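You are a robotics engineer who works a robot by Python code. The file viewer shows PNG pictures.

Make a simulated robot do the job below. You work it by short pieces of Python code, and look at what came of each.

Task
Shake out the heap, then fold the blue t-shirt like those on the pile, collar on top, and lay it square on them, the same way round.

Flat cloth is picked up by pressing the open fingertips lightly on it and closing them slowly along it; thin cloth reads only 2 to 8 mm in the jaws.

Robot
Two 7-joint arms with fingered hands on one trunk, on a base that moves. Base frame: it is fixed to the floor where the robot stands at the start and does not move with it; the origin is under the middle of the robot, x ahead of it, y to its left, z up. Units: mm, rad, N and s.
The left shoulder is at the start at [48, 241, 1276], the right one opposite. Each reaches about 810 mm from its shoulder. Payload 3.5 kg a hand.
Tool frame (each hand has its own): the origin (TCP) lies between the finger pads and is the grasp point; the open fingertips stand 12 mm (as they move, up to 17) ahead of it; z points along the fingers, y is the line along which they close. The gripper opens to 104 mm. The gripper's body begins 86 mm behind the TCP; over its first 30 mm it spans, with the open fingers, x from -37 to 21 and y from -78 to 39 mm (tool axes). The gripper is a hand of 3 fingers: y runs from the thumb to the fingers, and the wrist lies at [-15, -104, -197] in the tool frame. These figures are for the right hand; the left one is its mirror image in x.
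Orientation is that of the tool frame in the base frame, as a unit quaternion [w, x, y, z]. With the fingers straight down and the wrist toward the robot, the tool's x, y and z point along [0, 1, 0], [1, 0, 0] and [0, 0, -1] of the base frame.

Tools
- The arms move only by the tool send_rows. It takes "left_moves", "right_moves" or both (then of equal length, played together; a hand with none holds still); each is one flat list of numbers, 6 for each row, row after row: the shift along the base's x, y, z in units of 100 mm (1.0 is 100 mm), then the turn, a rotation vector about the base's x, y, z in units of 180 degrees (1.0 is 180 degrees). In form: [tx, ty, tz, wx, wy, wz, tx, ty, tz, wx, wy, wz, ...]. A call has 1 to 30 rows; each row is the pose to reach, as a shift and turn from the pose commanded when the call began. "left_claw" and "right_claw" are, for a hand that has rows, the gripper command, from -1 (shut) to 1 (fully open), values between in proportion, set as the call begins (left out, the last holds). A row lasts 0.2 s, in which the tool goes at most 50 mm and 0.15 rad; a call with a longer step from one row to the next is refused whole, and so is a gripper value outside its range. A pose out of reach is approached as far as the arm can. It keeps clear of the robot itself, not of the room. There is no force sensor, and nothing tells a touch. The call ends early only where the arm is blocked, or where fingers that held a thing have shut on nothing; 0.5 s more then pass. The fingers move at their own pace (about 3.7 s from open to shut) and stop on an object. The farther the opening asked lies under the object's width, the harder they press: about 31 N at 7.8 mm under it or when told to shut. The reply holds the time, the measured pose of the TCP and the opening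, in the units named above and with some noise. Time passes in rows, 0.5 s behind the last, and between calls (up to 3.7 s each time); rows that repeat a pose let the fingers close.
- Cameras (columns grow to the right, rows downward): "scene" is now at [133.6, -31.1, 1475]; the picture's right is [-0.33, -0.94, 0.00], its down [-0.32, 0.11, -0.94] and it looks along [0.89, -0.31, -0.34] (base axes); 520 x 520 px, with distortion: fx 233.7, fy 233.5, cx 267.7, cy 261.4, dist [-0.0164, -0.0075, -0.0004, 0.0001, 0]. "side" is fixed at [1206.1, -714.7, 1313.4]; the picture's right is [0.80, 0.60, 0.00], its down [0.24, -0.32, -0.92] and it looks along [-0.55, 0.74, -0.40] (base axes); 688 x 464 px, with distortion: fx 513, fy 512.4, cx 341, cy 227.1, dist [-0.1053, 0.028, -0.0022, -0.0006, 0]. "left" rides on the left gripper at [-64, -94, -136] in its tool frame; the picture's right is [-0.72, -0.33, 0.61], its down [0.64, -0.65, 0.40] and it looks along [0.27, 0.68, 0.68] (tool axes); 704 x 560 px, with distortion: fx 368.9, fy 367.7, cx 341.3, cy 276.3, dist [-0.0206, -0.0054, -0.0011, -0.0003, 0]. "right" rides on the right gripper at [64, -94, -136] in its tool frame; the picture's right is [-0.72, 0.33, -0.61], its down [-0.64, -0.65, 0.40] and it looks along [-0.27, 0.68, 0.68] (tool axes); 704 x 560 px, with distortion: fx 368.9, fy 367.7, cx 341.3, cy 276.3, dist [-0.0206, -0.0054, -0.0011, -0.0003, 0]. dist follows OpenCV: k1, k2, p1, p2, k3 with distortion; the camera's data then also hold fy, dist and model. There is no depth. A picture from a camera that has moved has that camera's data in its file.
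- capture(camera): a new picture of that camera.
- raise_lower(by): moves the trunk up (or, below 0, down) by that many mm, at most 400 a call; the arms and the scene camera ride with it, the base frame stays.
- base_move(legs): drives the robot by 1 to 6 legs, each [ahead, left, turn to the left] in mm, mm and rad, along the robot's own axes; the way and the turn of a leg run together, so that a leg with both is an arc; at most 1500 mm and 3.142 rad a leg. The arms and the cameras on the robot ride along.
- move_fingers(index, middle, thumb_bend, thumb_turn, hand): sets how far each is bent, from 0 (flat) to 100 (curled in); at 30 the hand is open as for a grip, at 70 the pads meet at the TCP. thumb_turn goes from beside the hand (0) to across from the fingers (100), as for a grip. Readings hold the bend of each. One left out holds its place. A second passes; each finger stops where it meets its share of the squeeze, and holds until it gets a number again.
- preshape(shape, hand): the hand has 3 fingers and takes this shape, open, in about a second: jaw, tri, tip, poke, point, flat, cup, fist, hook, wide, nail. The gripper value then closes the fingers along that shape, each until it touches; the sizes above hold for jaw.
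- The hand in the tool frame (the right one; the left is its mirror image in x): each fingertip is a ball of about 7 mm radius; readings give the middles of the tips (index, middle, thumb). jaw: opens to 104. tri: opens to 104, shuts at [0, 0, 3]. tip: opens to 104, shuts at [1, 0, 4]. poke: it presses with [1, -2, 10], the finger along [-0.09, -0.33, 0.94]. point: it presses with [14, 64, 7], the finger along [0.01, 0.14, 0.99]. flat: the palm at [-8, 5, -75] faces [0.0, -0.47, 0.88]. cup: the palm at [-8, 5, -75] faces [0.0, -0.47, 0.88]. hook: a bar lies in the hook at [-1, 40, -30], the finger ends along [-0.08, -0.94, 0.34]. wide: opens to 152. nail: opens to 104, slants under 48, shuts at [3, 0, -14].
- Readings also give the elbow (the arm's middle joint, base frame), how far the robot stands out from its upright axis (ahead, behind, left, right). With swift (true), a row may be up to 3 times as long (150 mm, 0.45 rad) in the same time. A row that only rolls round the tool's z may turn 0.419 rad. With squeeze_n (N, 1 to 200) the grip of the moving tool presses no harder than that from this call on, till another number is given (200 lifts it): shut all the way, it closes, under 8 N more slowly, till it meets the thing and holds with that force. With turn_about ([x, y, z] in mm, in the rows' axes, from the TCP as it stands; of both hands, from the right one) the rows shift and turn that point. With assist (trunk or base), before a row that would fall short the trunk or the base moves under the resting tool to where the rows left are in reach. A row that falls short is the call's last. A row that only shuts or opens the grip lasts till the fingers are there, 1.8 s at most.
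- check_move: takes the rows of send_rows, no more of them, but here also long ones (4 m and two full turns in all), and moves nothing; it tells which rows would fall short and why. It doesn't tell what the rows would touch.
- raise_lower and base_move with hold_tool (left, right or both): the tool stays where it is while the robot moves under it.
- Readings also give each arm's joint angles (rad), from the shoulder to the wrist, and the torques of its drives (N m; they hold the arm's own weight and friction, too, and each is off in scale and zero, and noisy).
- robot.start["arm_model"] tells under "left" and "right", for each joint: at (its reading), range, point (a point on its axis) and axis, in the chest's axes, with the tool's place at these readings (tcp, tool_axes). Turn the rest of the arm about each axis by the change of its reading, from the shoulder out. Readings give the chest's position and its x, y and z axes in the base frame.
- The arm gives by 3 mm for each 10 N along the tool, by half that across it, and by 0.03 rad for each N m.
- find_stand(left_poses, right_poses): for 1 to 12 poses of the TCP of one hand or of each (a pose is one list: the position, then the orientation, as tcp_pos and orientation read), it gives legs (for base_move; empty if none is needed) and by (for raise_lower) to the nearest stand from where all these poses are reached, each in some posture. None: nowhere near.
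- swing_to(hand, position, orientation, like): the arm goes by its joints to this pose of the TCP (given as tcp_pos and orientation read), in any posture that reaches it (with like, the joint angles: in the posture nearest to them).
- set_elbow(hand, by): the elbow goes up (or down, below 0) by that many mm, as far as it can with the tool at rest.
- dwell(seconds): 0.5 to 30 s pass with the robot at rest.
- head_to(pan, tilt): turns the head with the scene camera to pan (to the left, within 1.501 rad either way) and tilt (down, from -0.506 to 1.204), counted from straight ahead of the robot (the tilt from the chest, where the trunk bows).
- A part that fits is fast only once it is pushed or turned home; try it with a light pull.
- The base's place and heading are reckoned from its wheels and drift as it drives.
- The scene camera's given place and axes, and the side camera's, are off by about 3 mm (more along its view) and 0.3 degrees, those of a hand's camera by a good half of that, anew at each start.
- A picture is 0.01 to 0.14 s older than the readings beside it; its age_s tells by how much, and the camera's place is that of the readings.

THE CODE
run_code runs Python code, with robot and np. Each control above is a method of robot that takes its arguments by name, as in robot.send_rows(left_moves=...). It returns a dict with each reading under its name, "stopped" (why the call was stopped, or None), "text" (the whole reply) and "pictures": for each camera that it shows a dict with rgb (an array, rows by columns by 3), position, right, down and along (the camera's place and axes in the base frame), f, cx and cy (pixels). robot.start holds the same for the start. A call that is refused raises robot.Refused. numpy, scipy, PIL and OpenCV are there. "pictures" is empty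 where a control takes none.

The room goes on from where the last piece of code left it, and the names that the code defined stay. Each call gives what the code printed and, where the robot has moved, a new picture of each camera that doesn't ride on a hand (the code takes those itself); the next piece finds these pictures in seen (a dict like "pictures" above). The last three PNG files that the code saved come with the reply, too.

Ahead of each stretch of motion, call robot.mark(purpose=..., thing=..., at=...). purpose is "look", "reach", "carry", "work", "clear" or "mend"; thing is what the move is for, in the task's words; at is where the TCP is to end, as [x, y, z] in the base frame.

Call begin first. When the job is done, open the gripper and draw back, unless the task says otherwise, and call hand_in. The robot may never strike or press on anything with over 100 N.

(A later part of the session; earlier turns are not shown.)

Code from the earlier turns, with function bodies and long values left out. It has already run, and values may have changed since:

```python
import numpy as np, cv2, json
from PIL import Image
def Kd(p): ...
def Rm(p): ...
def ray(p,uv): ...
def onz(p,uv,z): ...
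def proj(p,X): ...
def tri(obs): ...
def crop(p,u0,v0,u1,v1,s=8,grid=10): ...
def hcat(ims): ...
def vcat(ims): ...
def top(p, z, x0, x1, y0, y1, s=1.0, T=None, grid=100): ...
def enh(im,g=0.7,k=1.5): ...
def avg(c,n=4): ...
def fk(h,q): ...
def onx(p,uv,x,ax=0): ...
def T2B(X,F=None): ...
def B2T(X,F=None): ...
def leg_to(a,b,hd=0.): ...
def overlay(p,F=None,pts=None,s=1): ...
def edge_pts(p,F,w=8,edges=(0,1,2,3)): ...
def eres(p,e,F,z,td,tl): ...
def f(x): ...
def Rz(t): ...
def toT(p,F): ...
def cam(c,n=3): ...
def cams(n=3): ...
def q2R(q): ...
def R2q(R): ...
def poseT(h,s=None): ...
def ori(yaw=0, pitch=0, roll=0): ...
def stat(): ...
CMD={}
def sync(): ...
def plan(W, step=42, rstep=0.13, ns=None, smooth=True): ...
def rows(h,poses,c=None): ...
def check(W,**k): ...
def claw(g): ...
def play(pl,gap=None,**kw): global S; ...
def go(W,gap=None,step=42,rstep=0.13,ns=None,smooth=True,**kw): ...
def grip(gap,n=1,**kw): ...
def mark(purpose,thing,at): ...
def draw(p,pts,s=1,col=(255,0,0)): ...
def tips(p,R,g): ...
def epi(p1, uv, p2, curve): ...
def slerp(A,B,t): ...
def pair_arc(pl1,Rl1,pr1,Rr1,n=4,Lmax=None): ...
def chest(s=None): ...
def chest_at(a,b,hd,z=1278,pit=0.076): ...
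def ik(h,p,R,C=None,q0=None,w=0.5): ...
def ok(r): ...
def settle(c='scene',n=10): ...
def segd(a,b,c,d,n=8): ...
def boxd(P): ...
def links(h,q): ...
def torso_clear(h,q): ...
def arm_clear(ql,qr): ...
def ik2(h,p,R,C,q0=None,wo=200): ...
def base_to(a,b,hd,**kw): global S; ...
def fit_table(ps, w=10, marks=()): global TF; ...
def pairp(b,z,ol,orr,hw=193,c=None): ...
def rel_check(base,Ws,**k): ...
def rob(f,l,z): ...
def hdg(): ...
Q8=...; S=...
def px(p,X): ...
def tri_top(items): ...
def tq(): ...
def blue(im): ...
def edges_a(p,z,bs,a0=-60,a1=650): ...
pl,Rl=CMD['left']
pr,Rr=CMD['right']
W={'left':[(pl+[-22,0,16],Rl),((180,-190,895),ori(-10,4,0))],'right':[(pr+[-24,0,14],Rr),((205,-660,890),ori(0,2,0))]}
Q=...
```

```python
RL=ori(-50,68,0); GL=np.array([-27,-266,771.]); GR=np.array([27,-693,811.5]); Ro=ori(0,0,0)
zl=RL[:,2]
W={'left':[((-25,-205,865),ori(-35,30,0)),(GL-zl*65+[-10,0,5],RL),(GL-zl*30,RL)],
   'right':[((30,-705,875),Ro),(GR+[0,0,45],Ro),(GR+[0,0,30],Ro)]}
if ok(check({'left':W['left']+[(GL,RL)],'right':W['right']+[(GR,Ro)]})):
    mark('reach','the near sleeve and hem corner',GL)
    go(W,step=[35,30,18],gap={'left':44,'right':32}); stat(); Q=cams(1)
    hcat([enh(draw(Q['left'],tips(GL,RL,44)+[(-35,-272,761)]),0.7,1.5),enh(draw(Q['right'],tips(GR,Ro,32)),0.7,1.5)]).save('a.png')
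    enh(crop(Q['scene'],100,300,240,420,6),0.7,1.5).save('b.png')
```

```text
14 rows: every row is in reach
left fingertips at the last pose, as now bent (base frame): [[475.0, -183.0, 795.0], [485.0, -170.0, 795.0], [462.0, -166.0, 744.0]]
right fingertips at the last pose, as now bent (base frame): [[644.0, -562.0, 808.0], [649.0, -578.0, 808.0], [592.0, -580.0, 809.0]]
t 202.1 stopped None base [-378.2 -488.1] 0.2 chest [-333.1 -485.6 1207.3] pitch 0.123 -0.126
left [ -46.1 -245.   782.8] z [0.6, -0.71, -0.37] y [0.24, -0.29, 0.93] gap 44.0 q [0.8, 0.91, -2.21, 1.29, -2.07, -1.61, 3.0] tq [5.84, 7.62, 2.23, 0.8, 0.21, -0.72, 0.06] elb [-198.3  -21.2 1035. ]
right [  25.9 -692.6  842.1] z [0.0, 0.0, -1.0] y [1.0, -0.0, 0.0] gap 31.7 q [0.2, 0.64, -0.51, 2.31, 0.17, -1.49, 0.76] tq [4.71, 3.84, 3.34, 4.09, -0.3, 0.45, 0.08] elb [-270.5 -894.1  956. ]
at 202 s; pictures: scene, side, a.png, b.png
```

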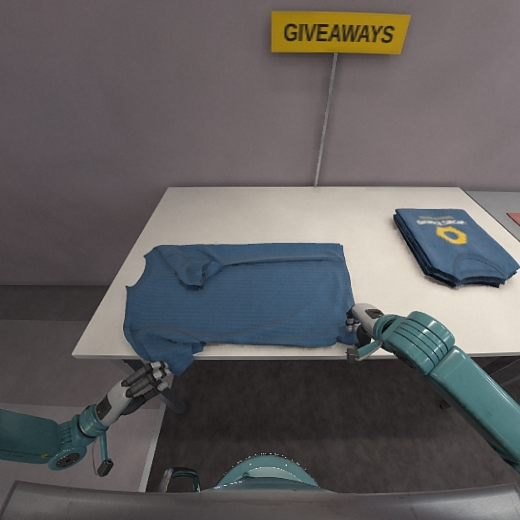

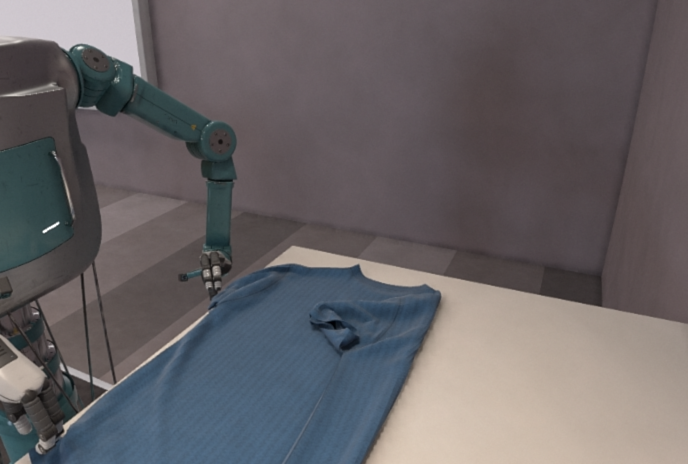

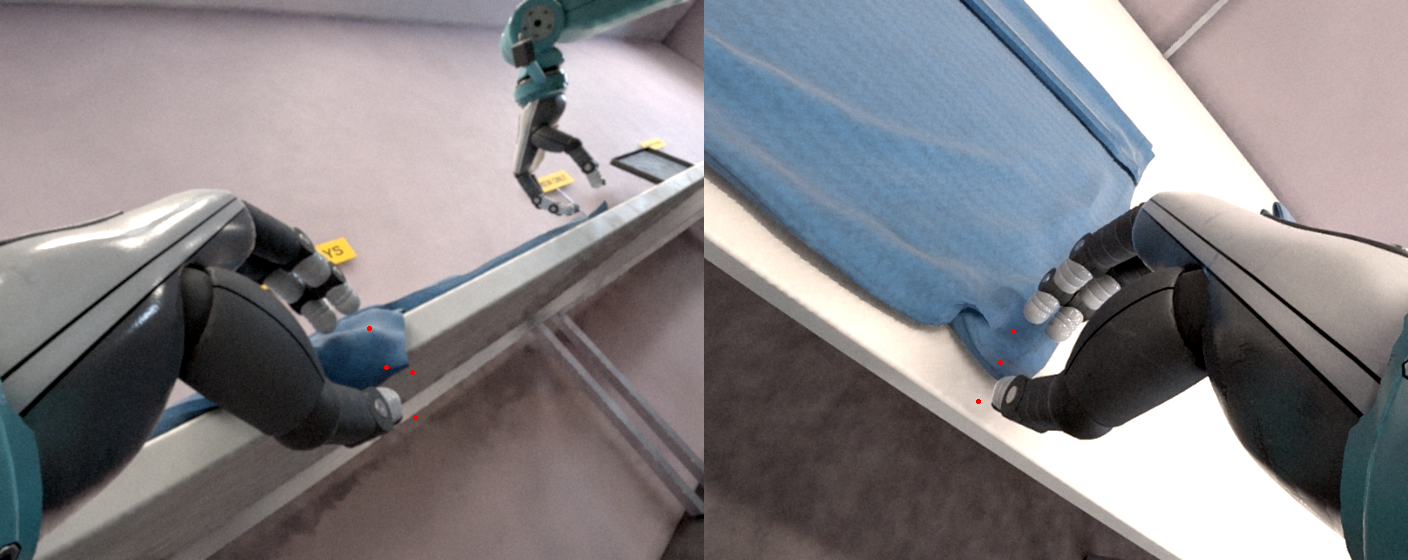

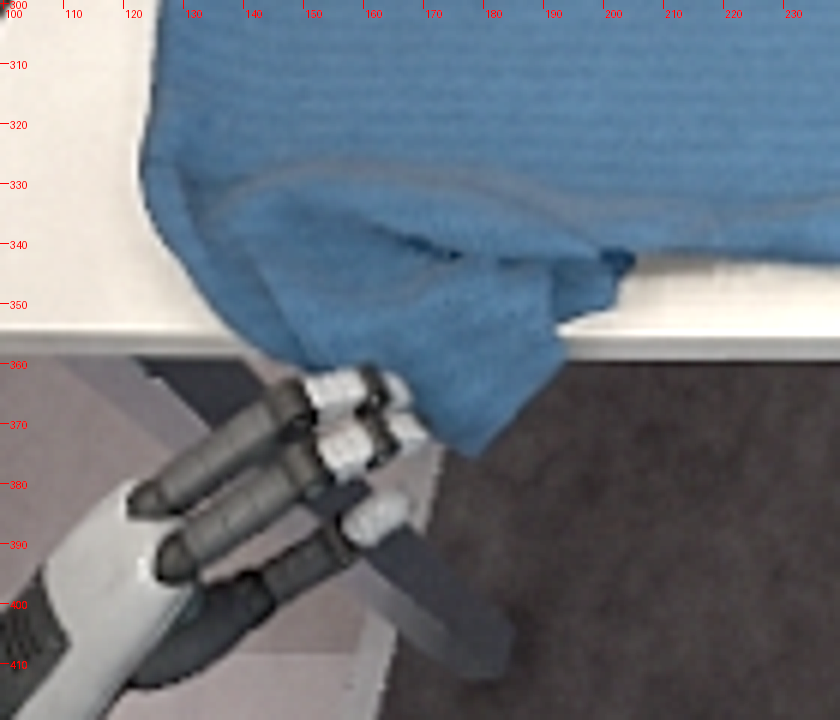

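```python
GL=np.array([-25.5,-266,774.]); GR=np.array([27,-692,812.])
W={'left':[(GL,RL)],'right':[(GR,Ro)]}
if ok(check(W,step=14)):
    go(W,step=14); tq()
    play({'left':[(GL,RL)]*8,'right':[(GR+[min(i+1,5)*1.8,0,0],Ro) for i in range(8)]},gap={'left':0,'right':0}); tq()
    if max(S['left_finger_gap'],S['right_finger_gap'])>3: grip({'left':0,'right':0}); tq()
    Q=cams(1)
    hcat([enh(Image.fromarray(Q[c]['rgb']),0.7,1.5) for c in('left','right')]).save('a.png')
    W={'left':[((-30,-262,830),ori(-42,50,0)),((5,-256,915),ori(-25,25,0)),((95,-250,1000),ori(-10,5,0))],
       'right':[((37,-693,822),Ro),((45,-695,832),Ro),((100,-700,882),ori(0,-10,0))]}
    check(W,step=22)
```

```text
3 rows: every row is in reach
left fingertips at the last pose, as now bent (base frame): [[477.0, -184.0, 800.0], [488.0, -170.0, 800.0], [463.0, -165.0, 745.0]]
right fingertips at the last pose, as now bent (base frame): [[640.0, -562.0, 809.0], [644.0, -578.0, 808.0], [595.0, -578.0, 809.0]]
  z [np.float64(774.1), np.float64(813.4)] gap [44.2, 31.0] tq [7.41, 6.96, 2.97, 0.33, 0.74, -0.68, 0.05] [3.84, 3.43, 2.46, 3.65, 0.09, 0.14, 0.08]
  z [np.float64(774.0), np.float64(813.9)] gap [1.1, 0.0] tq [6.6, 6.7, 2.13, 0.5, 0.18, -0.8, 0.11] [3.75, 4.21, 2.65, 3.29, 0.14, 0.07, 0.07]
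14 rows: left hand would fall short: row 9, 10 (row 9: joint 4 at its end (1 is at the shoulder); short by 10.0 mm and 0.035 rad; another posture of the arm reaches the last pose; with assist the robot looks for a place from which the rows are in reach)
left fingertips at the last pose, as now bent (base frame): [[588.0, -133.0, 996.0], [584.0, -116.0, 996.0], [576.0, -128.0, 996.0]]
right fingertips at the last pose, as now bent (base frame): [[694.0, -556.0, 876.0], [694.0, -573.0, 878.0], [684.0, -565.0, 878.0]]
at 207 s; pictures: scene, side, a.png
```

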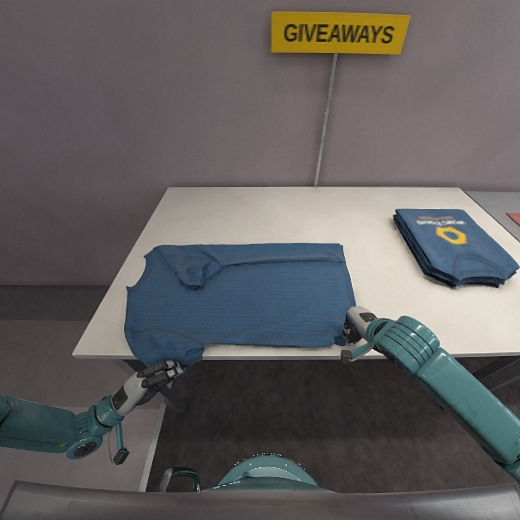

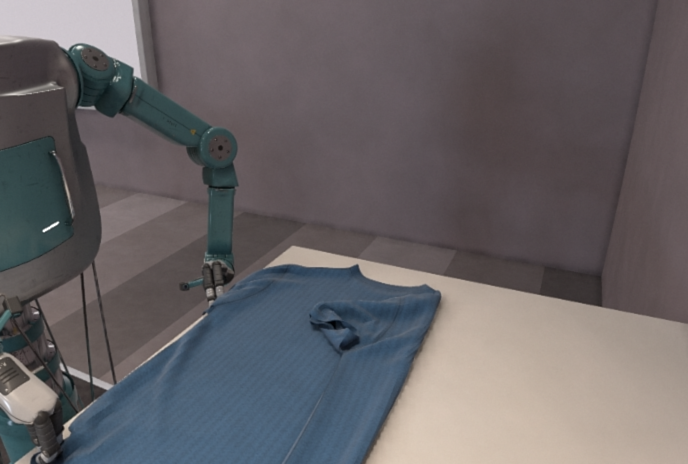

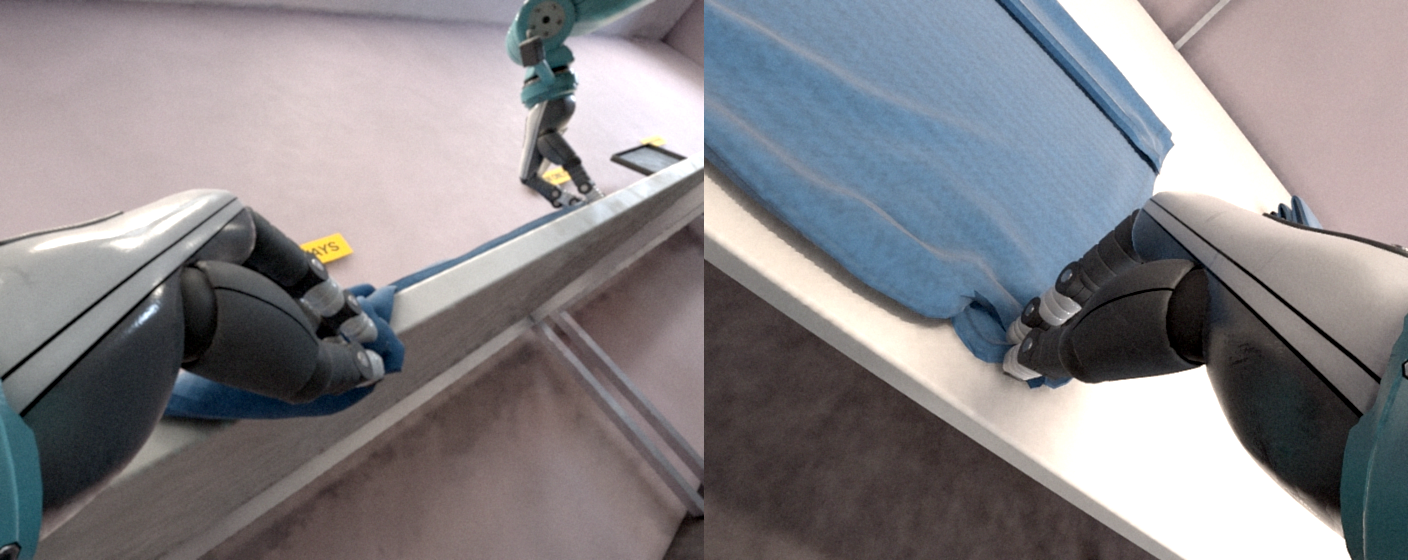

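```python
Q=cams(3)
hcat([enh(crop(Q['left'],290,270,430,420,6),0.6,1.7),enh(crop(Q['scene'],140,335,215,400,8),0.7,1.5)]).save('a.png')
print(S['left_fingertips'],S['left_finger_gap'],S['left_bend'])
```

```text
[[-6.8, 8.4, 3.8], [11.1, 5.0, 4.0], [-0.5, -8.5, 2.8]] 1.1 [69.0, 71.0, 69.0, 100.0]
at 207 s; pictures: a.png
```

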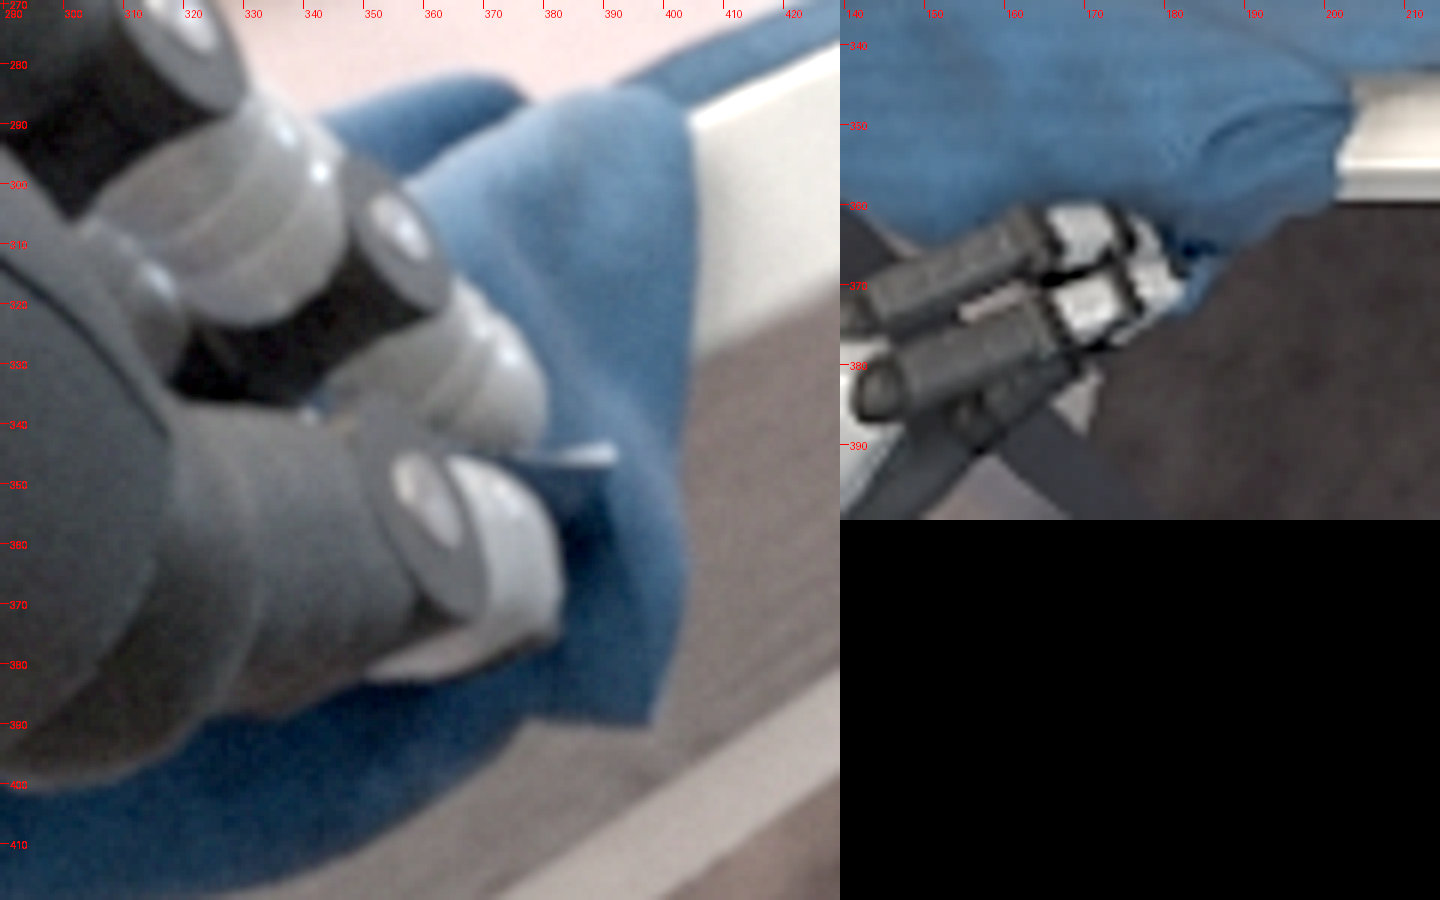

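```python
W={'left':[((-30,-262,830),ori(-48,50,0)),((12,-256,915),ori(-42,25,0)),((90,-252,990),ori(-25,5,0))],
   'right':[((37,-693,822),Ro),((45,-695,832),Ro),((100,-702,880),ori(0,-10,0))]}
if ok(check(W,step=22)):
    mark('work','fold the near side in',(300,-265,826))
    go(W,step=22); stat(); Q=cams(1)
    enh(crop(Q['side'],0,150,460,464,2),0.7,1.5).save('b.png')
    enh(crop(Q['scene'],80,200,430,400,3),0.7,1.5).save('a.png')
    hcat([enh(Image.fromarray(Q[c]['rgb']),0.7,1.5) for c in('left','right')]).save('c.png')
```

```text
13 rows: every row is in reach
left fingertips at the last pose, as now bent (base frame): [[582.0, -137.0, 986.0], [582.0, -120.0, 986.0], [572.0, -129.0, 986.0]]
right fingertips at the last pose, as now bent (base frame): [[694.0, -558.0, 874.0], [695.0, -575.0, 876.0], [684.0, -567.0, 876.0]]
t 210.9 stopped None base [-378.2 -488.1] 0.2 chest [-332.9 -485.8 1207.5] pitch 0.123 -0.126
left [  90.  -252.1  989.9] z [0.08, -0.04, -1.0] y [0.9, -0.43, 0.09] gap 0.0 q [2.07, 1.2, -2.1, 2.24, 1.02, -0.77, 0.84] tq [8.69, -0.54, 6.43, -0.45, -0.07, 0.49, 0.11] elb [-183.9   26.7 1239. ]
right [  99.4 -701.3  880.8] z [-0.17, 0.0, -0.98] y [0.98, -0.0, -0.17] gap 0.0 q [0.57, 0.52, -0.47, 2.0, 0.45, -1.7, 0.61] tq [8.7, 3.48, 3.71, 3.83, -0.22, 0.41, 0.12] elb [-174.3 -865.5  975. ]
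at 211 s; pictures: scene, side, b.png, a.png, c.png
```

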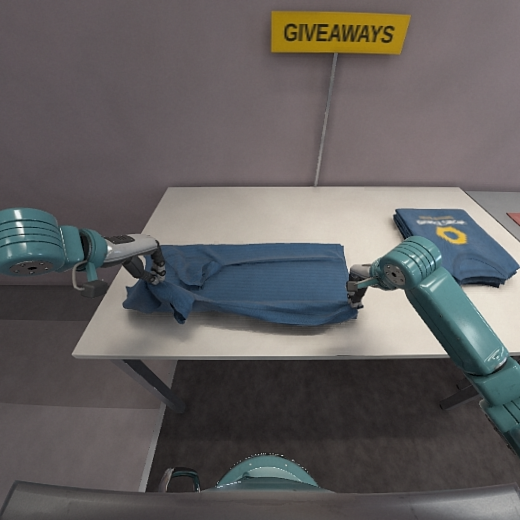

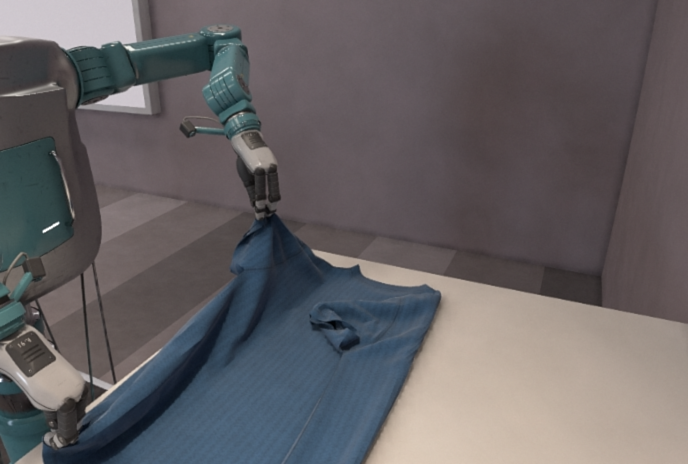

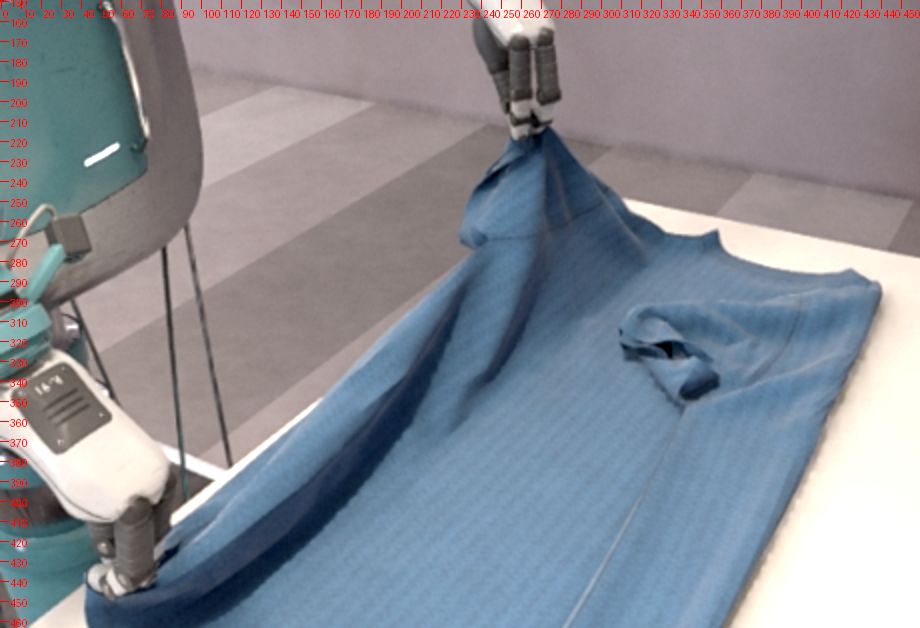

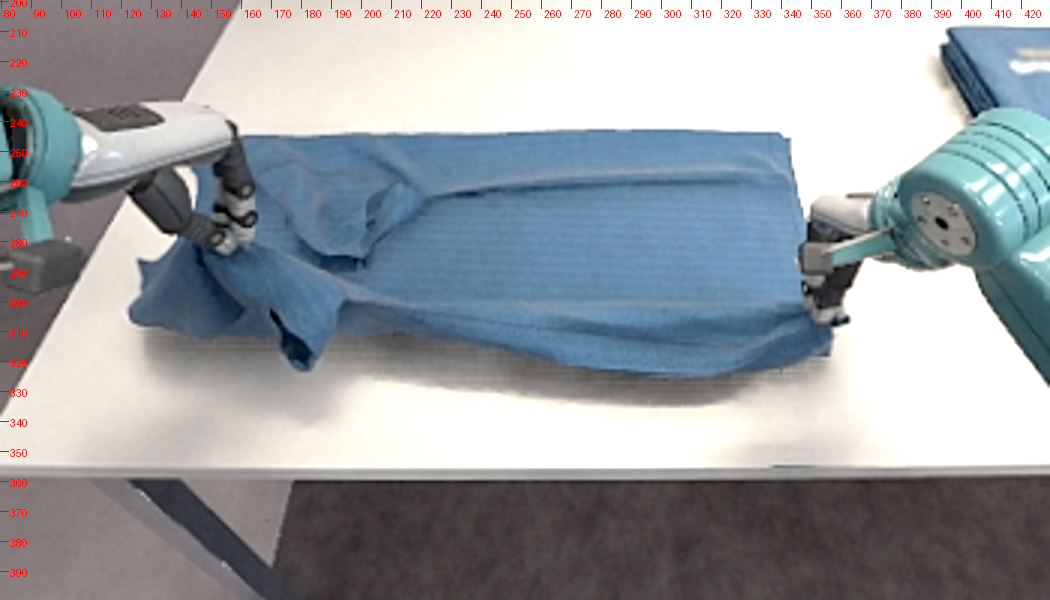

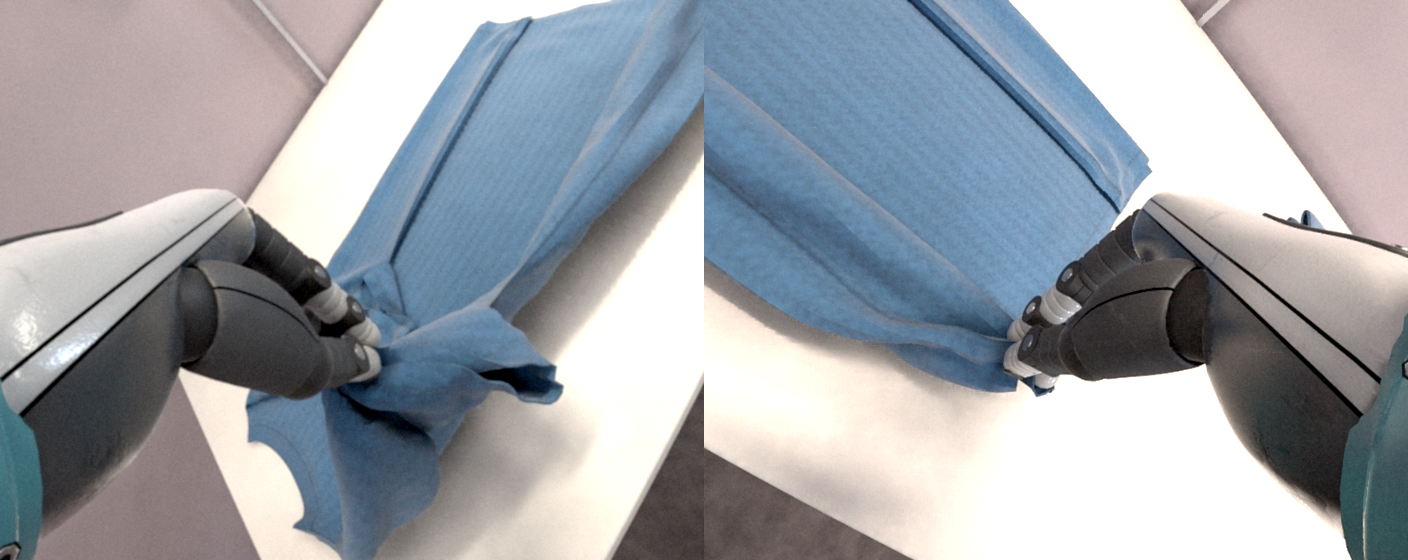

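```python
W={'left':[((110,-250,992),ori(-22,2,0)),((175,-250,962),ori(-12,-8,0)),((235,-252,900),ori(-5,-15,0)),((268,-254,855),ori(0,-18,0))],
   'right':[((112,-726,885),ori(0,-14,0)),((142,-730,878),ori(0,-22,0)),((168,-731,858),ori(0,-30,0)),((182,-731,832),ori(0,-35,0))]}
if ok(check(W,step=22)):
    go(W,step=22); stat(); Q=cams(2)
    print(edges_a(Q['scene'],806,[-110,-150,-200,-250,-300,-380,-450,-550,-620,-690]))
    enh(top(Q['scene'],808,0,500,-850,0,1.4,grid=50),0.7,1.4).save('a.png')
    enh(crop(Q['side'],60,200,460,464,3,20),0.7,1.5).save('b.png')
    hcat([enh(Image.fromarray(Q[c]['rgb']),0.7,1.5) for c in('left','right')]).save('c.png')
```

```text
13 rows: every row is in reach
left fingertips at the last pose, as now bent (base frame): [[756.0, -97.0, 850.0], [748.0, -81.0, 852.0], [745.0, -93.0, 853.0]]
right fingertips at the last pose, as now bent (base frame): [[779.0, -568.0, 825.0], [776.0, -586.0, 836.0], [771.0, -575.0, 832.0]]
t 215.2 stopped None base [-378.2 -488.1] 0.2 chest [-333.5 -485.8 1207.9] pitch 0.122 -0.126
left [ 267.4 -254.5  855. ] z [-0.31, 0.0, -0.95] y [0.95, -0.0, -0.31] gap 0.0 q [1.6, 0.36, -1.96, 0.78, 1.66, -0.92, 0.47] tq [17.2, 2.06, 4.22, -1.6, 0.15, 0.44, 0.07] elb [ -23.6 -164.4 1166. ]
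right [ 181.6 -730.8  832.4] z [-0.57, 0.0, -0.82] y [0.82, -0.0, -0.57] gap 0.0 q [1.04, 0.28, -0.56, 0.93, 0.59, -1.65, 0.24] tq [13.16, 2.07, 2.84, 4.03, 0.11, -0.02, 0.1] elb [ -66.5 -796.5 1046. ]
[(-110, np.float64(130.5), np.float64(586.5)), (-150, np.float64(124.0), np.float64(484.5)), (-200, np.float64(131.0), np.float64(356.5)), (-250, np.float64(144.0), np.float64(394.5)), (-300, np.float64(143.5), np.float64(394.5)), (-380, np.float64(125.0), np.float64(394.0)), (-450, np.float64(117.0), np.float64(399.5)), (-550, np.float64(108.0), np.float64(404.0)), (-620, np.float64(105.5), np.float64(404.0)), (-690, np.float64(106.5), np.float64(402.5))]
at 216 s; pictures: scene, side, a.png, b.png, c.png
```

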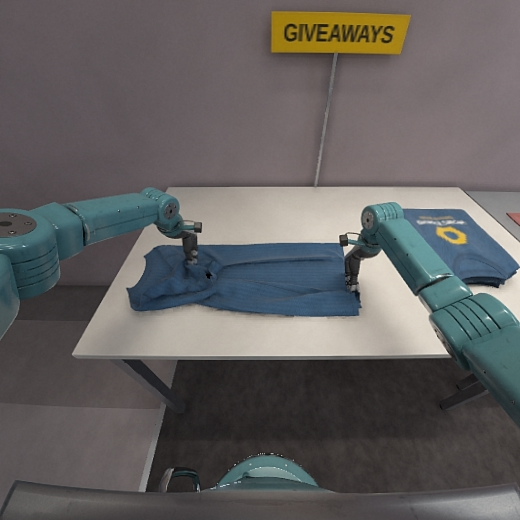

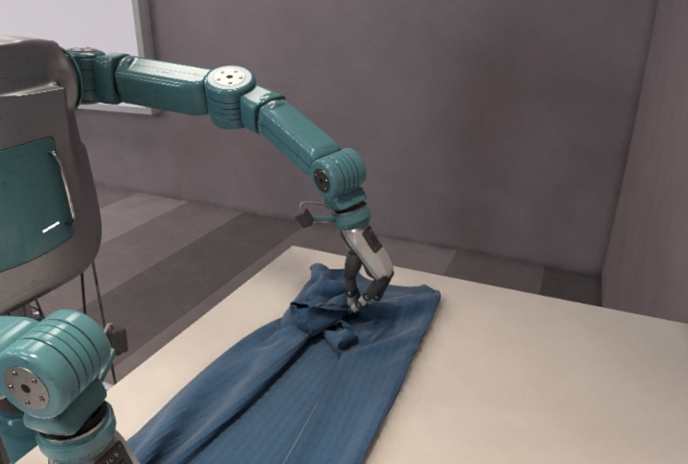

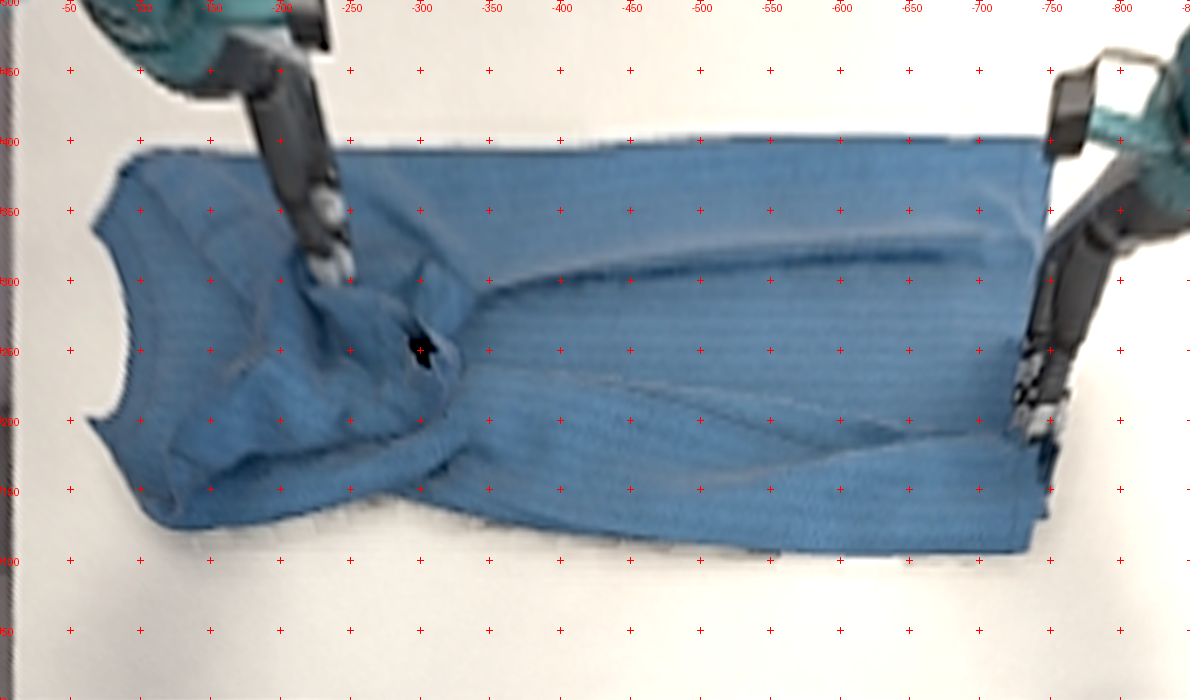

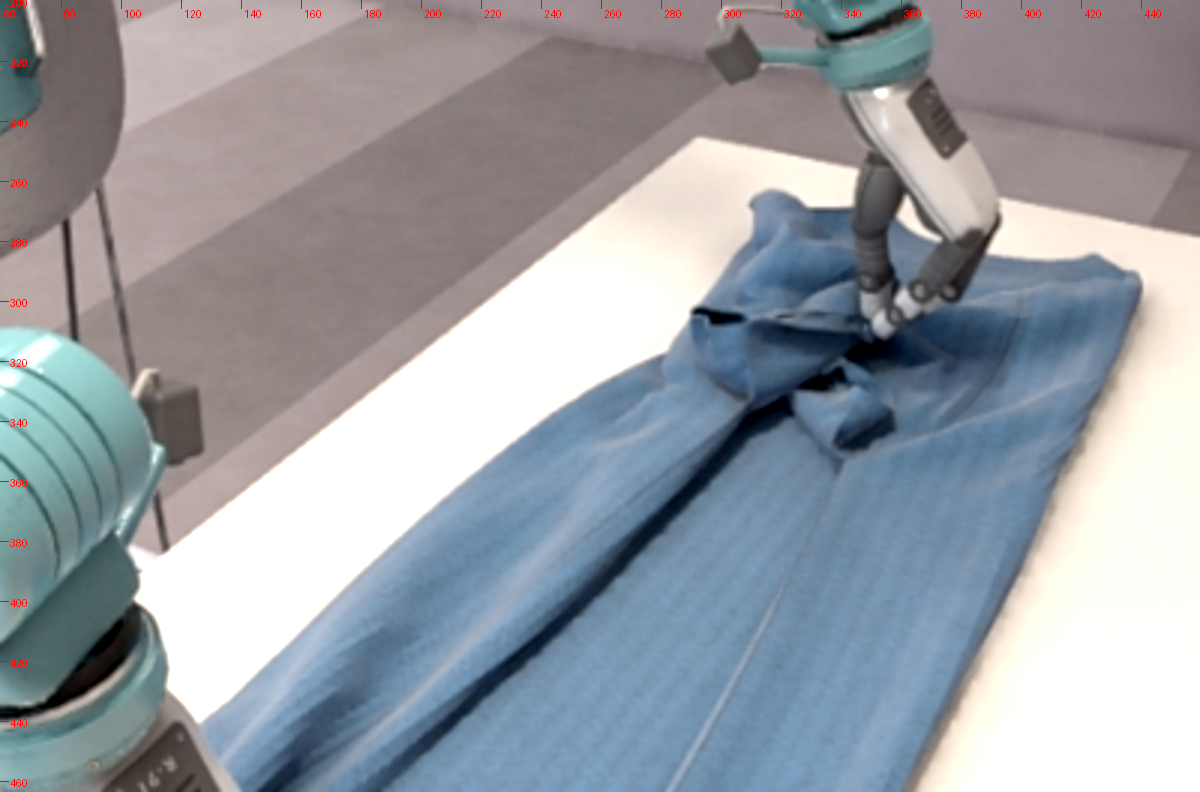

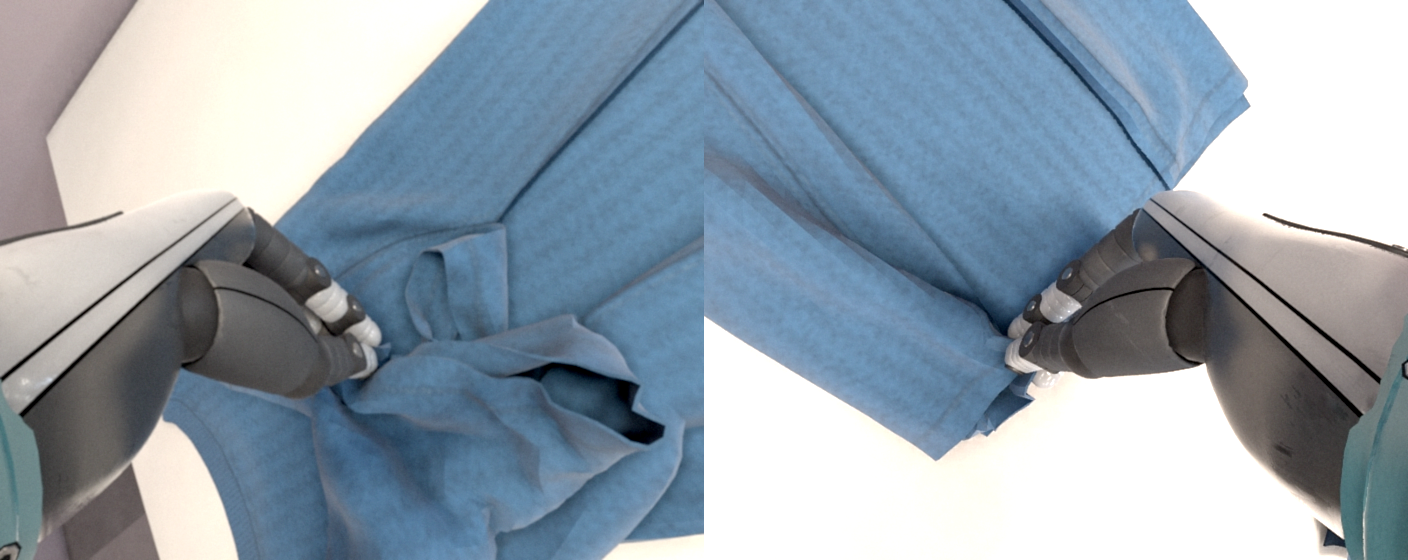

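```python
W={'left':[((264,-260,846),ori(0,-18,0)),((260,-266,838),ori(0,-18,0))],
   'right':[((205,-733,834),ori(0,-33,0)),((222,-733,824),ori(0,-30,0))]}
if ok(check(W,step=14)):
    go(W,step=14); Q=cams(2)
    print(edges_a(Q['scene'],806,[-110,-150,-200,-250,-300,-380,-450,-550,-620,-690]))
    enh(top(Q['scene'],808,0,500,-850,0,1.4,grid=50),0.7,1.4).save('a.png')
    enh(crop(Q['side'],60,200,460,464,3,20),0.7,1.5).save('b.png')
```

```text
4 rows: every row is in reach
left fingertips at the last pose, as now bent (base frame): [[752.0, -111.0, 833.0], [743.0, -94.0, 833.0], [742.0, -105.0, 837.0]]
right fingertips at the last pose, as now bent (base frame): [[820.0, -560.0, 815.0], [814.0, -579.0, 828.0], [812.0, -567.0, 823.0]]
[(-110, np.float64(131.0), np.float64(600.0)), (-150, np.float64(123.5), np.float64(516.0)), (-200, np.float64(130.0), np.float64(389.5)), (-250, np.float64(143.0), np.float64(277.0)), (-300, np.float64(145.0), np.float64(394.5)), (-380, np.float64(137.5), np.float64(394.0)), (-450, np.float64(132.5), np.float64(399.5)), (-550, np.float64(127.0), np.float64(404.0)), (-620, np.float64(125.0), np.float64(404.0)), (-690, np.float64(128.5), np.float64(404.0))]
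at 221 s; pictures: scene, side, a.png, b.png
```

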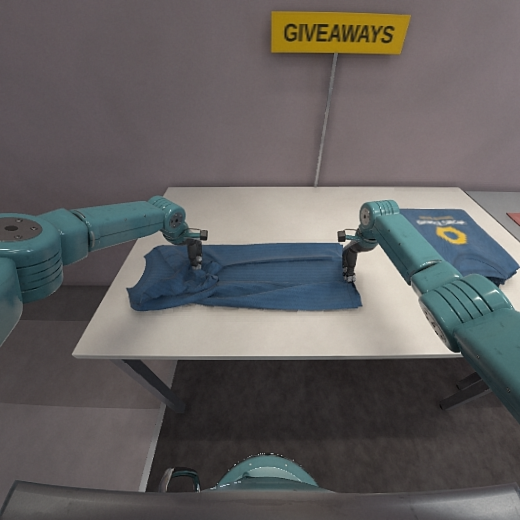

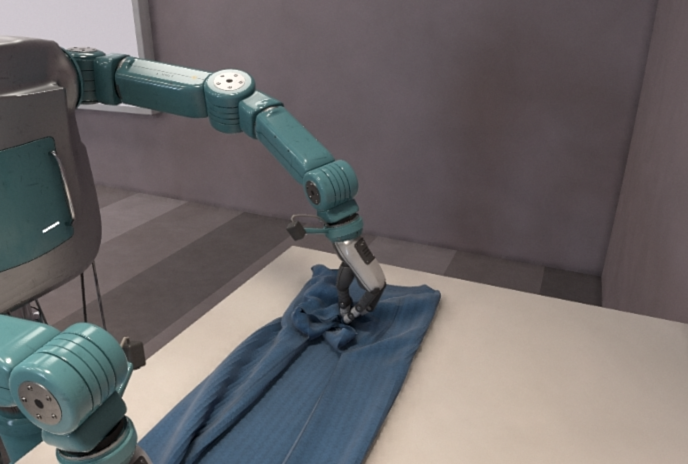

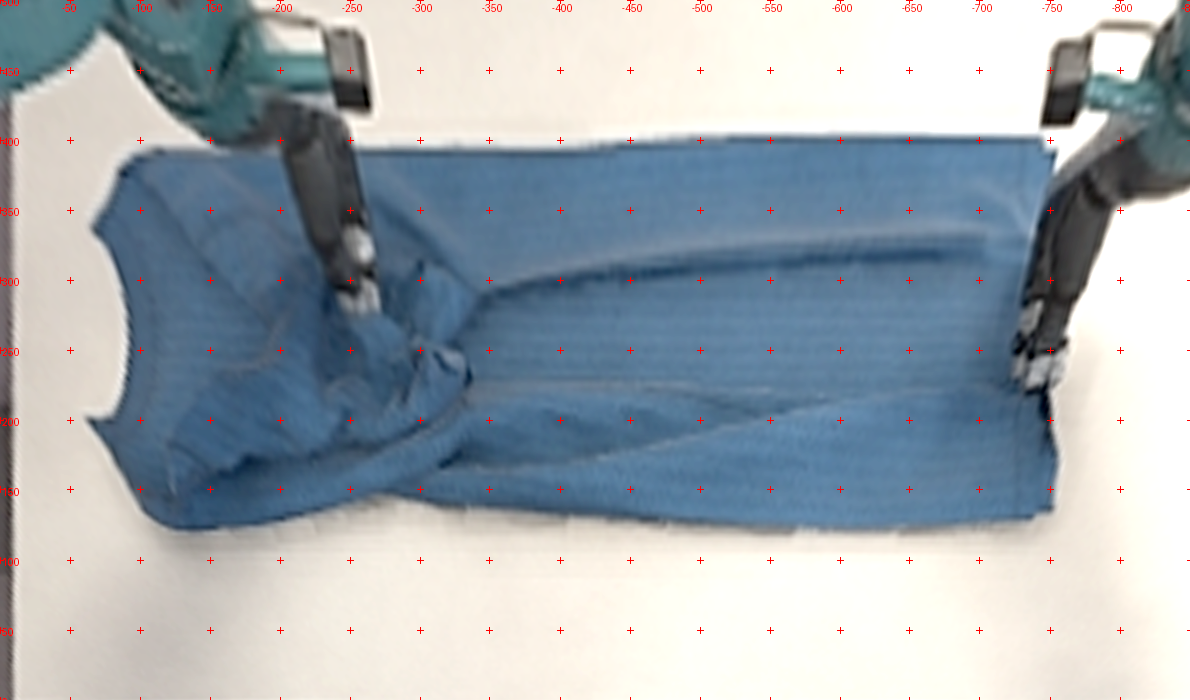

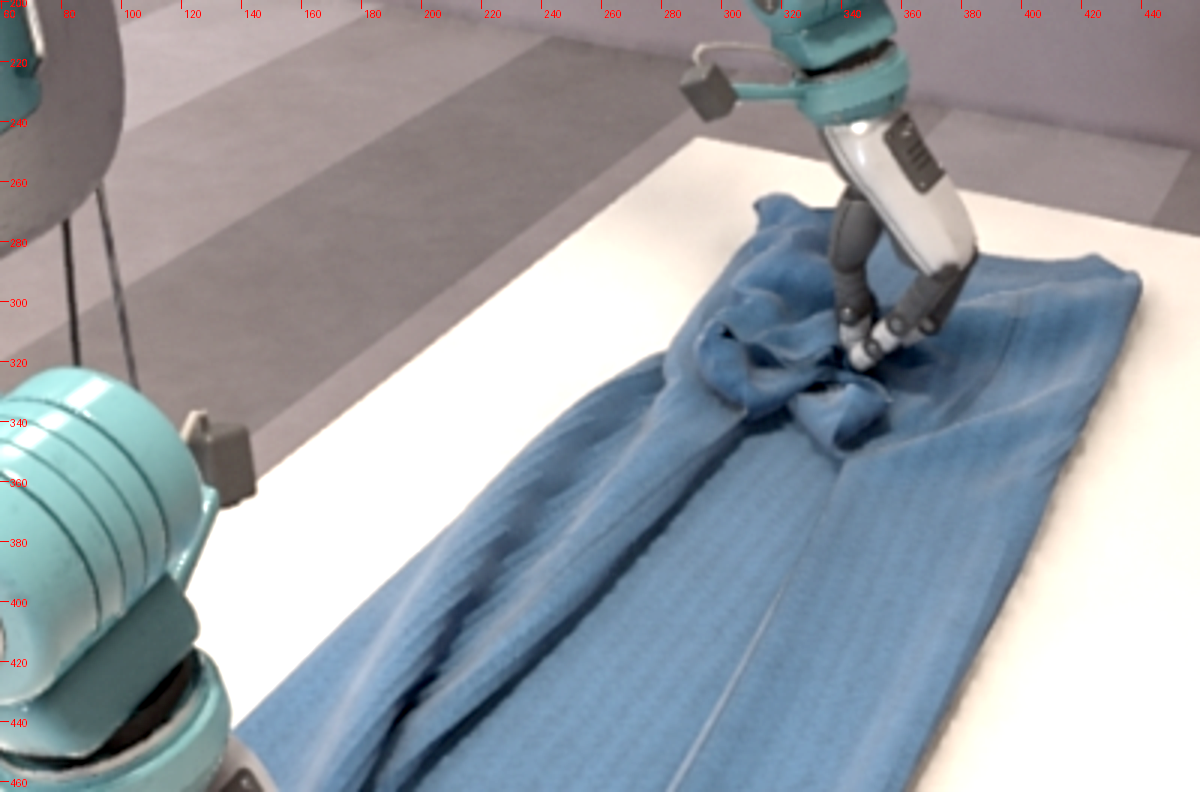

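```python
mark('clear','the t-shirt\'s near side',CMD['right'][0]+[60,-30,110])
play({h:[(CMD[h][0]+[0,0,z],CMD[h][1]) for z in(2,3,5,5)] for h in CMD},gap={'left':18,'right':18})
pl,Rl=CMD['left'];pr,Rr=CMD['right']
W={'left':[(pl+[12,0,24],Rl),((245,-330,945),ori(5,0,0))],'right':[(pr+[18,-6,20],Rr),((290,-800,945),ori(0,5,0))]}
if ok(check(W,step=[15,35])):
    go(W,step=[15,35],gap={'left':44,'right':44}); Q=cams(3); Q12=Q
    print(edges_a(Q['scene'],806,[-110,-150,-200,-250,-300,-380,-450,-550,-620,-690]))
    enh(top(Q['scene'],808,0,500,-850,0,1.4,grid=50),0.7,1.4).save('a.png')
    enh(crop(Q['side'],60,200,460,464,3,20),0.7,1.5).save('b.png')
    hcat([enh(Image.fromarray(Q[c]['rgb']),0.7,1.5) for c in('left','right')]).save('c.png')
```

```text
7 rows: every row is in reach
left fingertips at the last pose, as now bent (base frame): [[765.0, -170.0, 941.0], [759.0, -155.0, 941.0], [731.0, -176.0, 942.0]]
right fingertips at the last pose, as now bent (base frame): [[914.0, -608.0, 943.0], [919.0, -624.0, 943.0], [883.0, -621.0, 941.0]]
[(-110, np.float64(130.5), np.float64(608.5)), (-150, np.float64(123.5), np.float64(613.5)), (-200, np.float64(129.5), np.float64(548.5)), (-250, np.float64(142.0), np.float64(393.5)), (-300, np.float64(143.0), np.float64(394.5)), (-380, np.float64(131.5), np.float64(394.0)), (-450, np.float64(124.5), np.float64(399.0)), (-550, np.float64(119.0), np.float64(404.0)), (-620, np.float64(120.5), np.float64(404.5)), (-690, np.float64(127.0), np.float64(403.5))]
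at 224 s; pictures: scene, side, a.png, b.png, c.png
```

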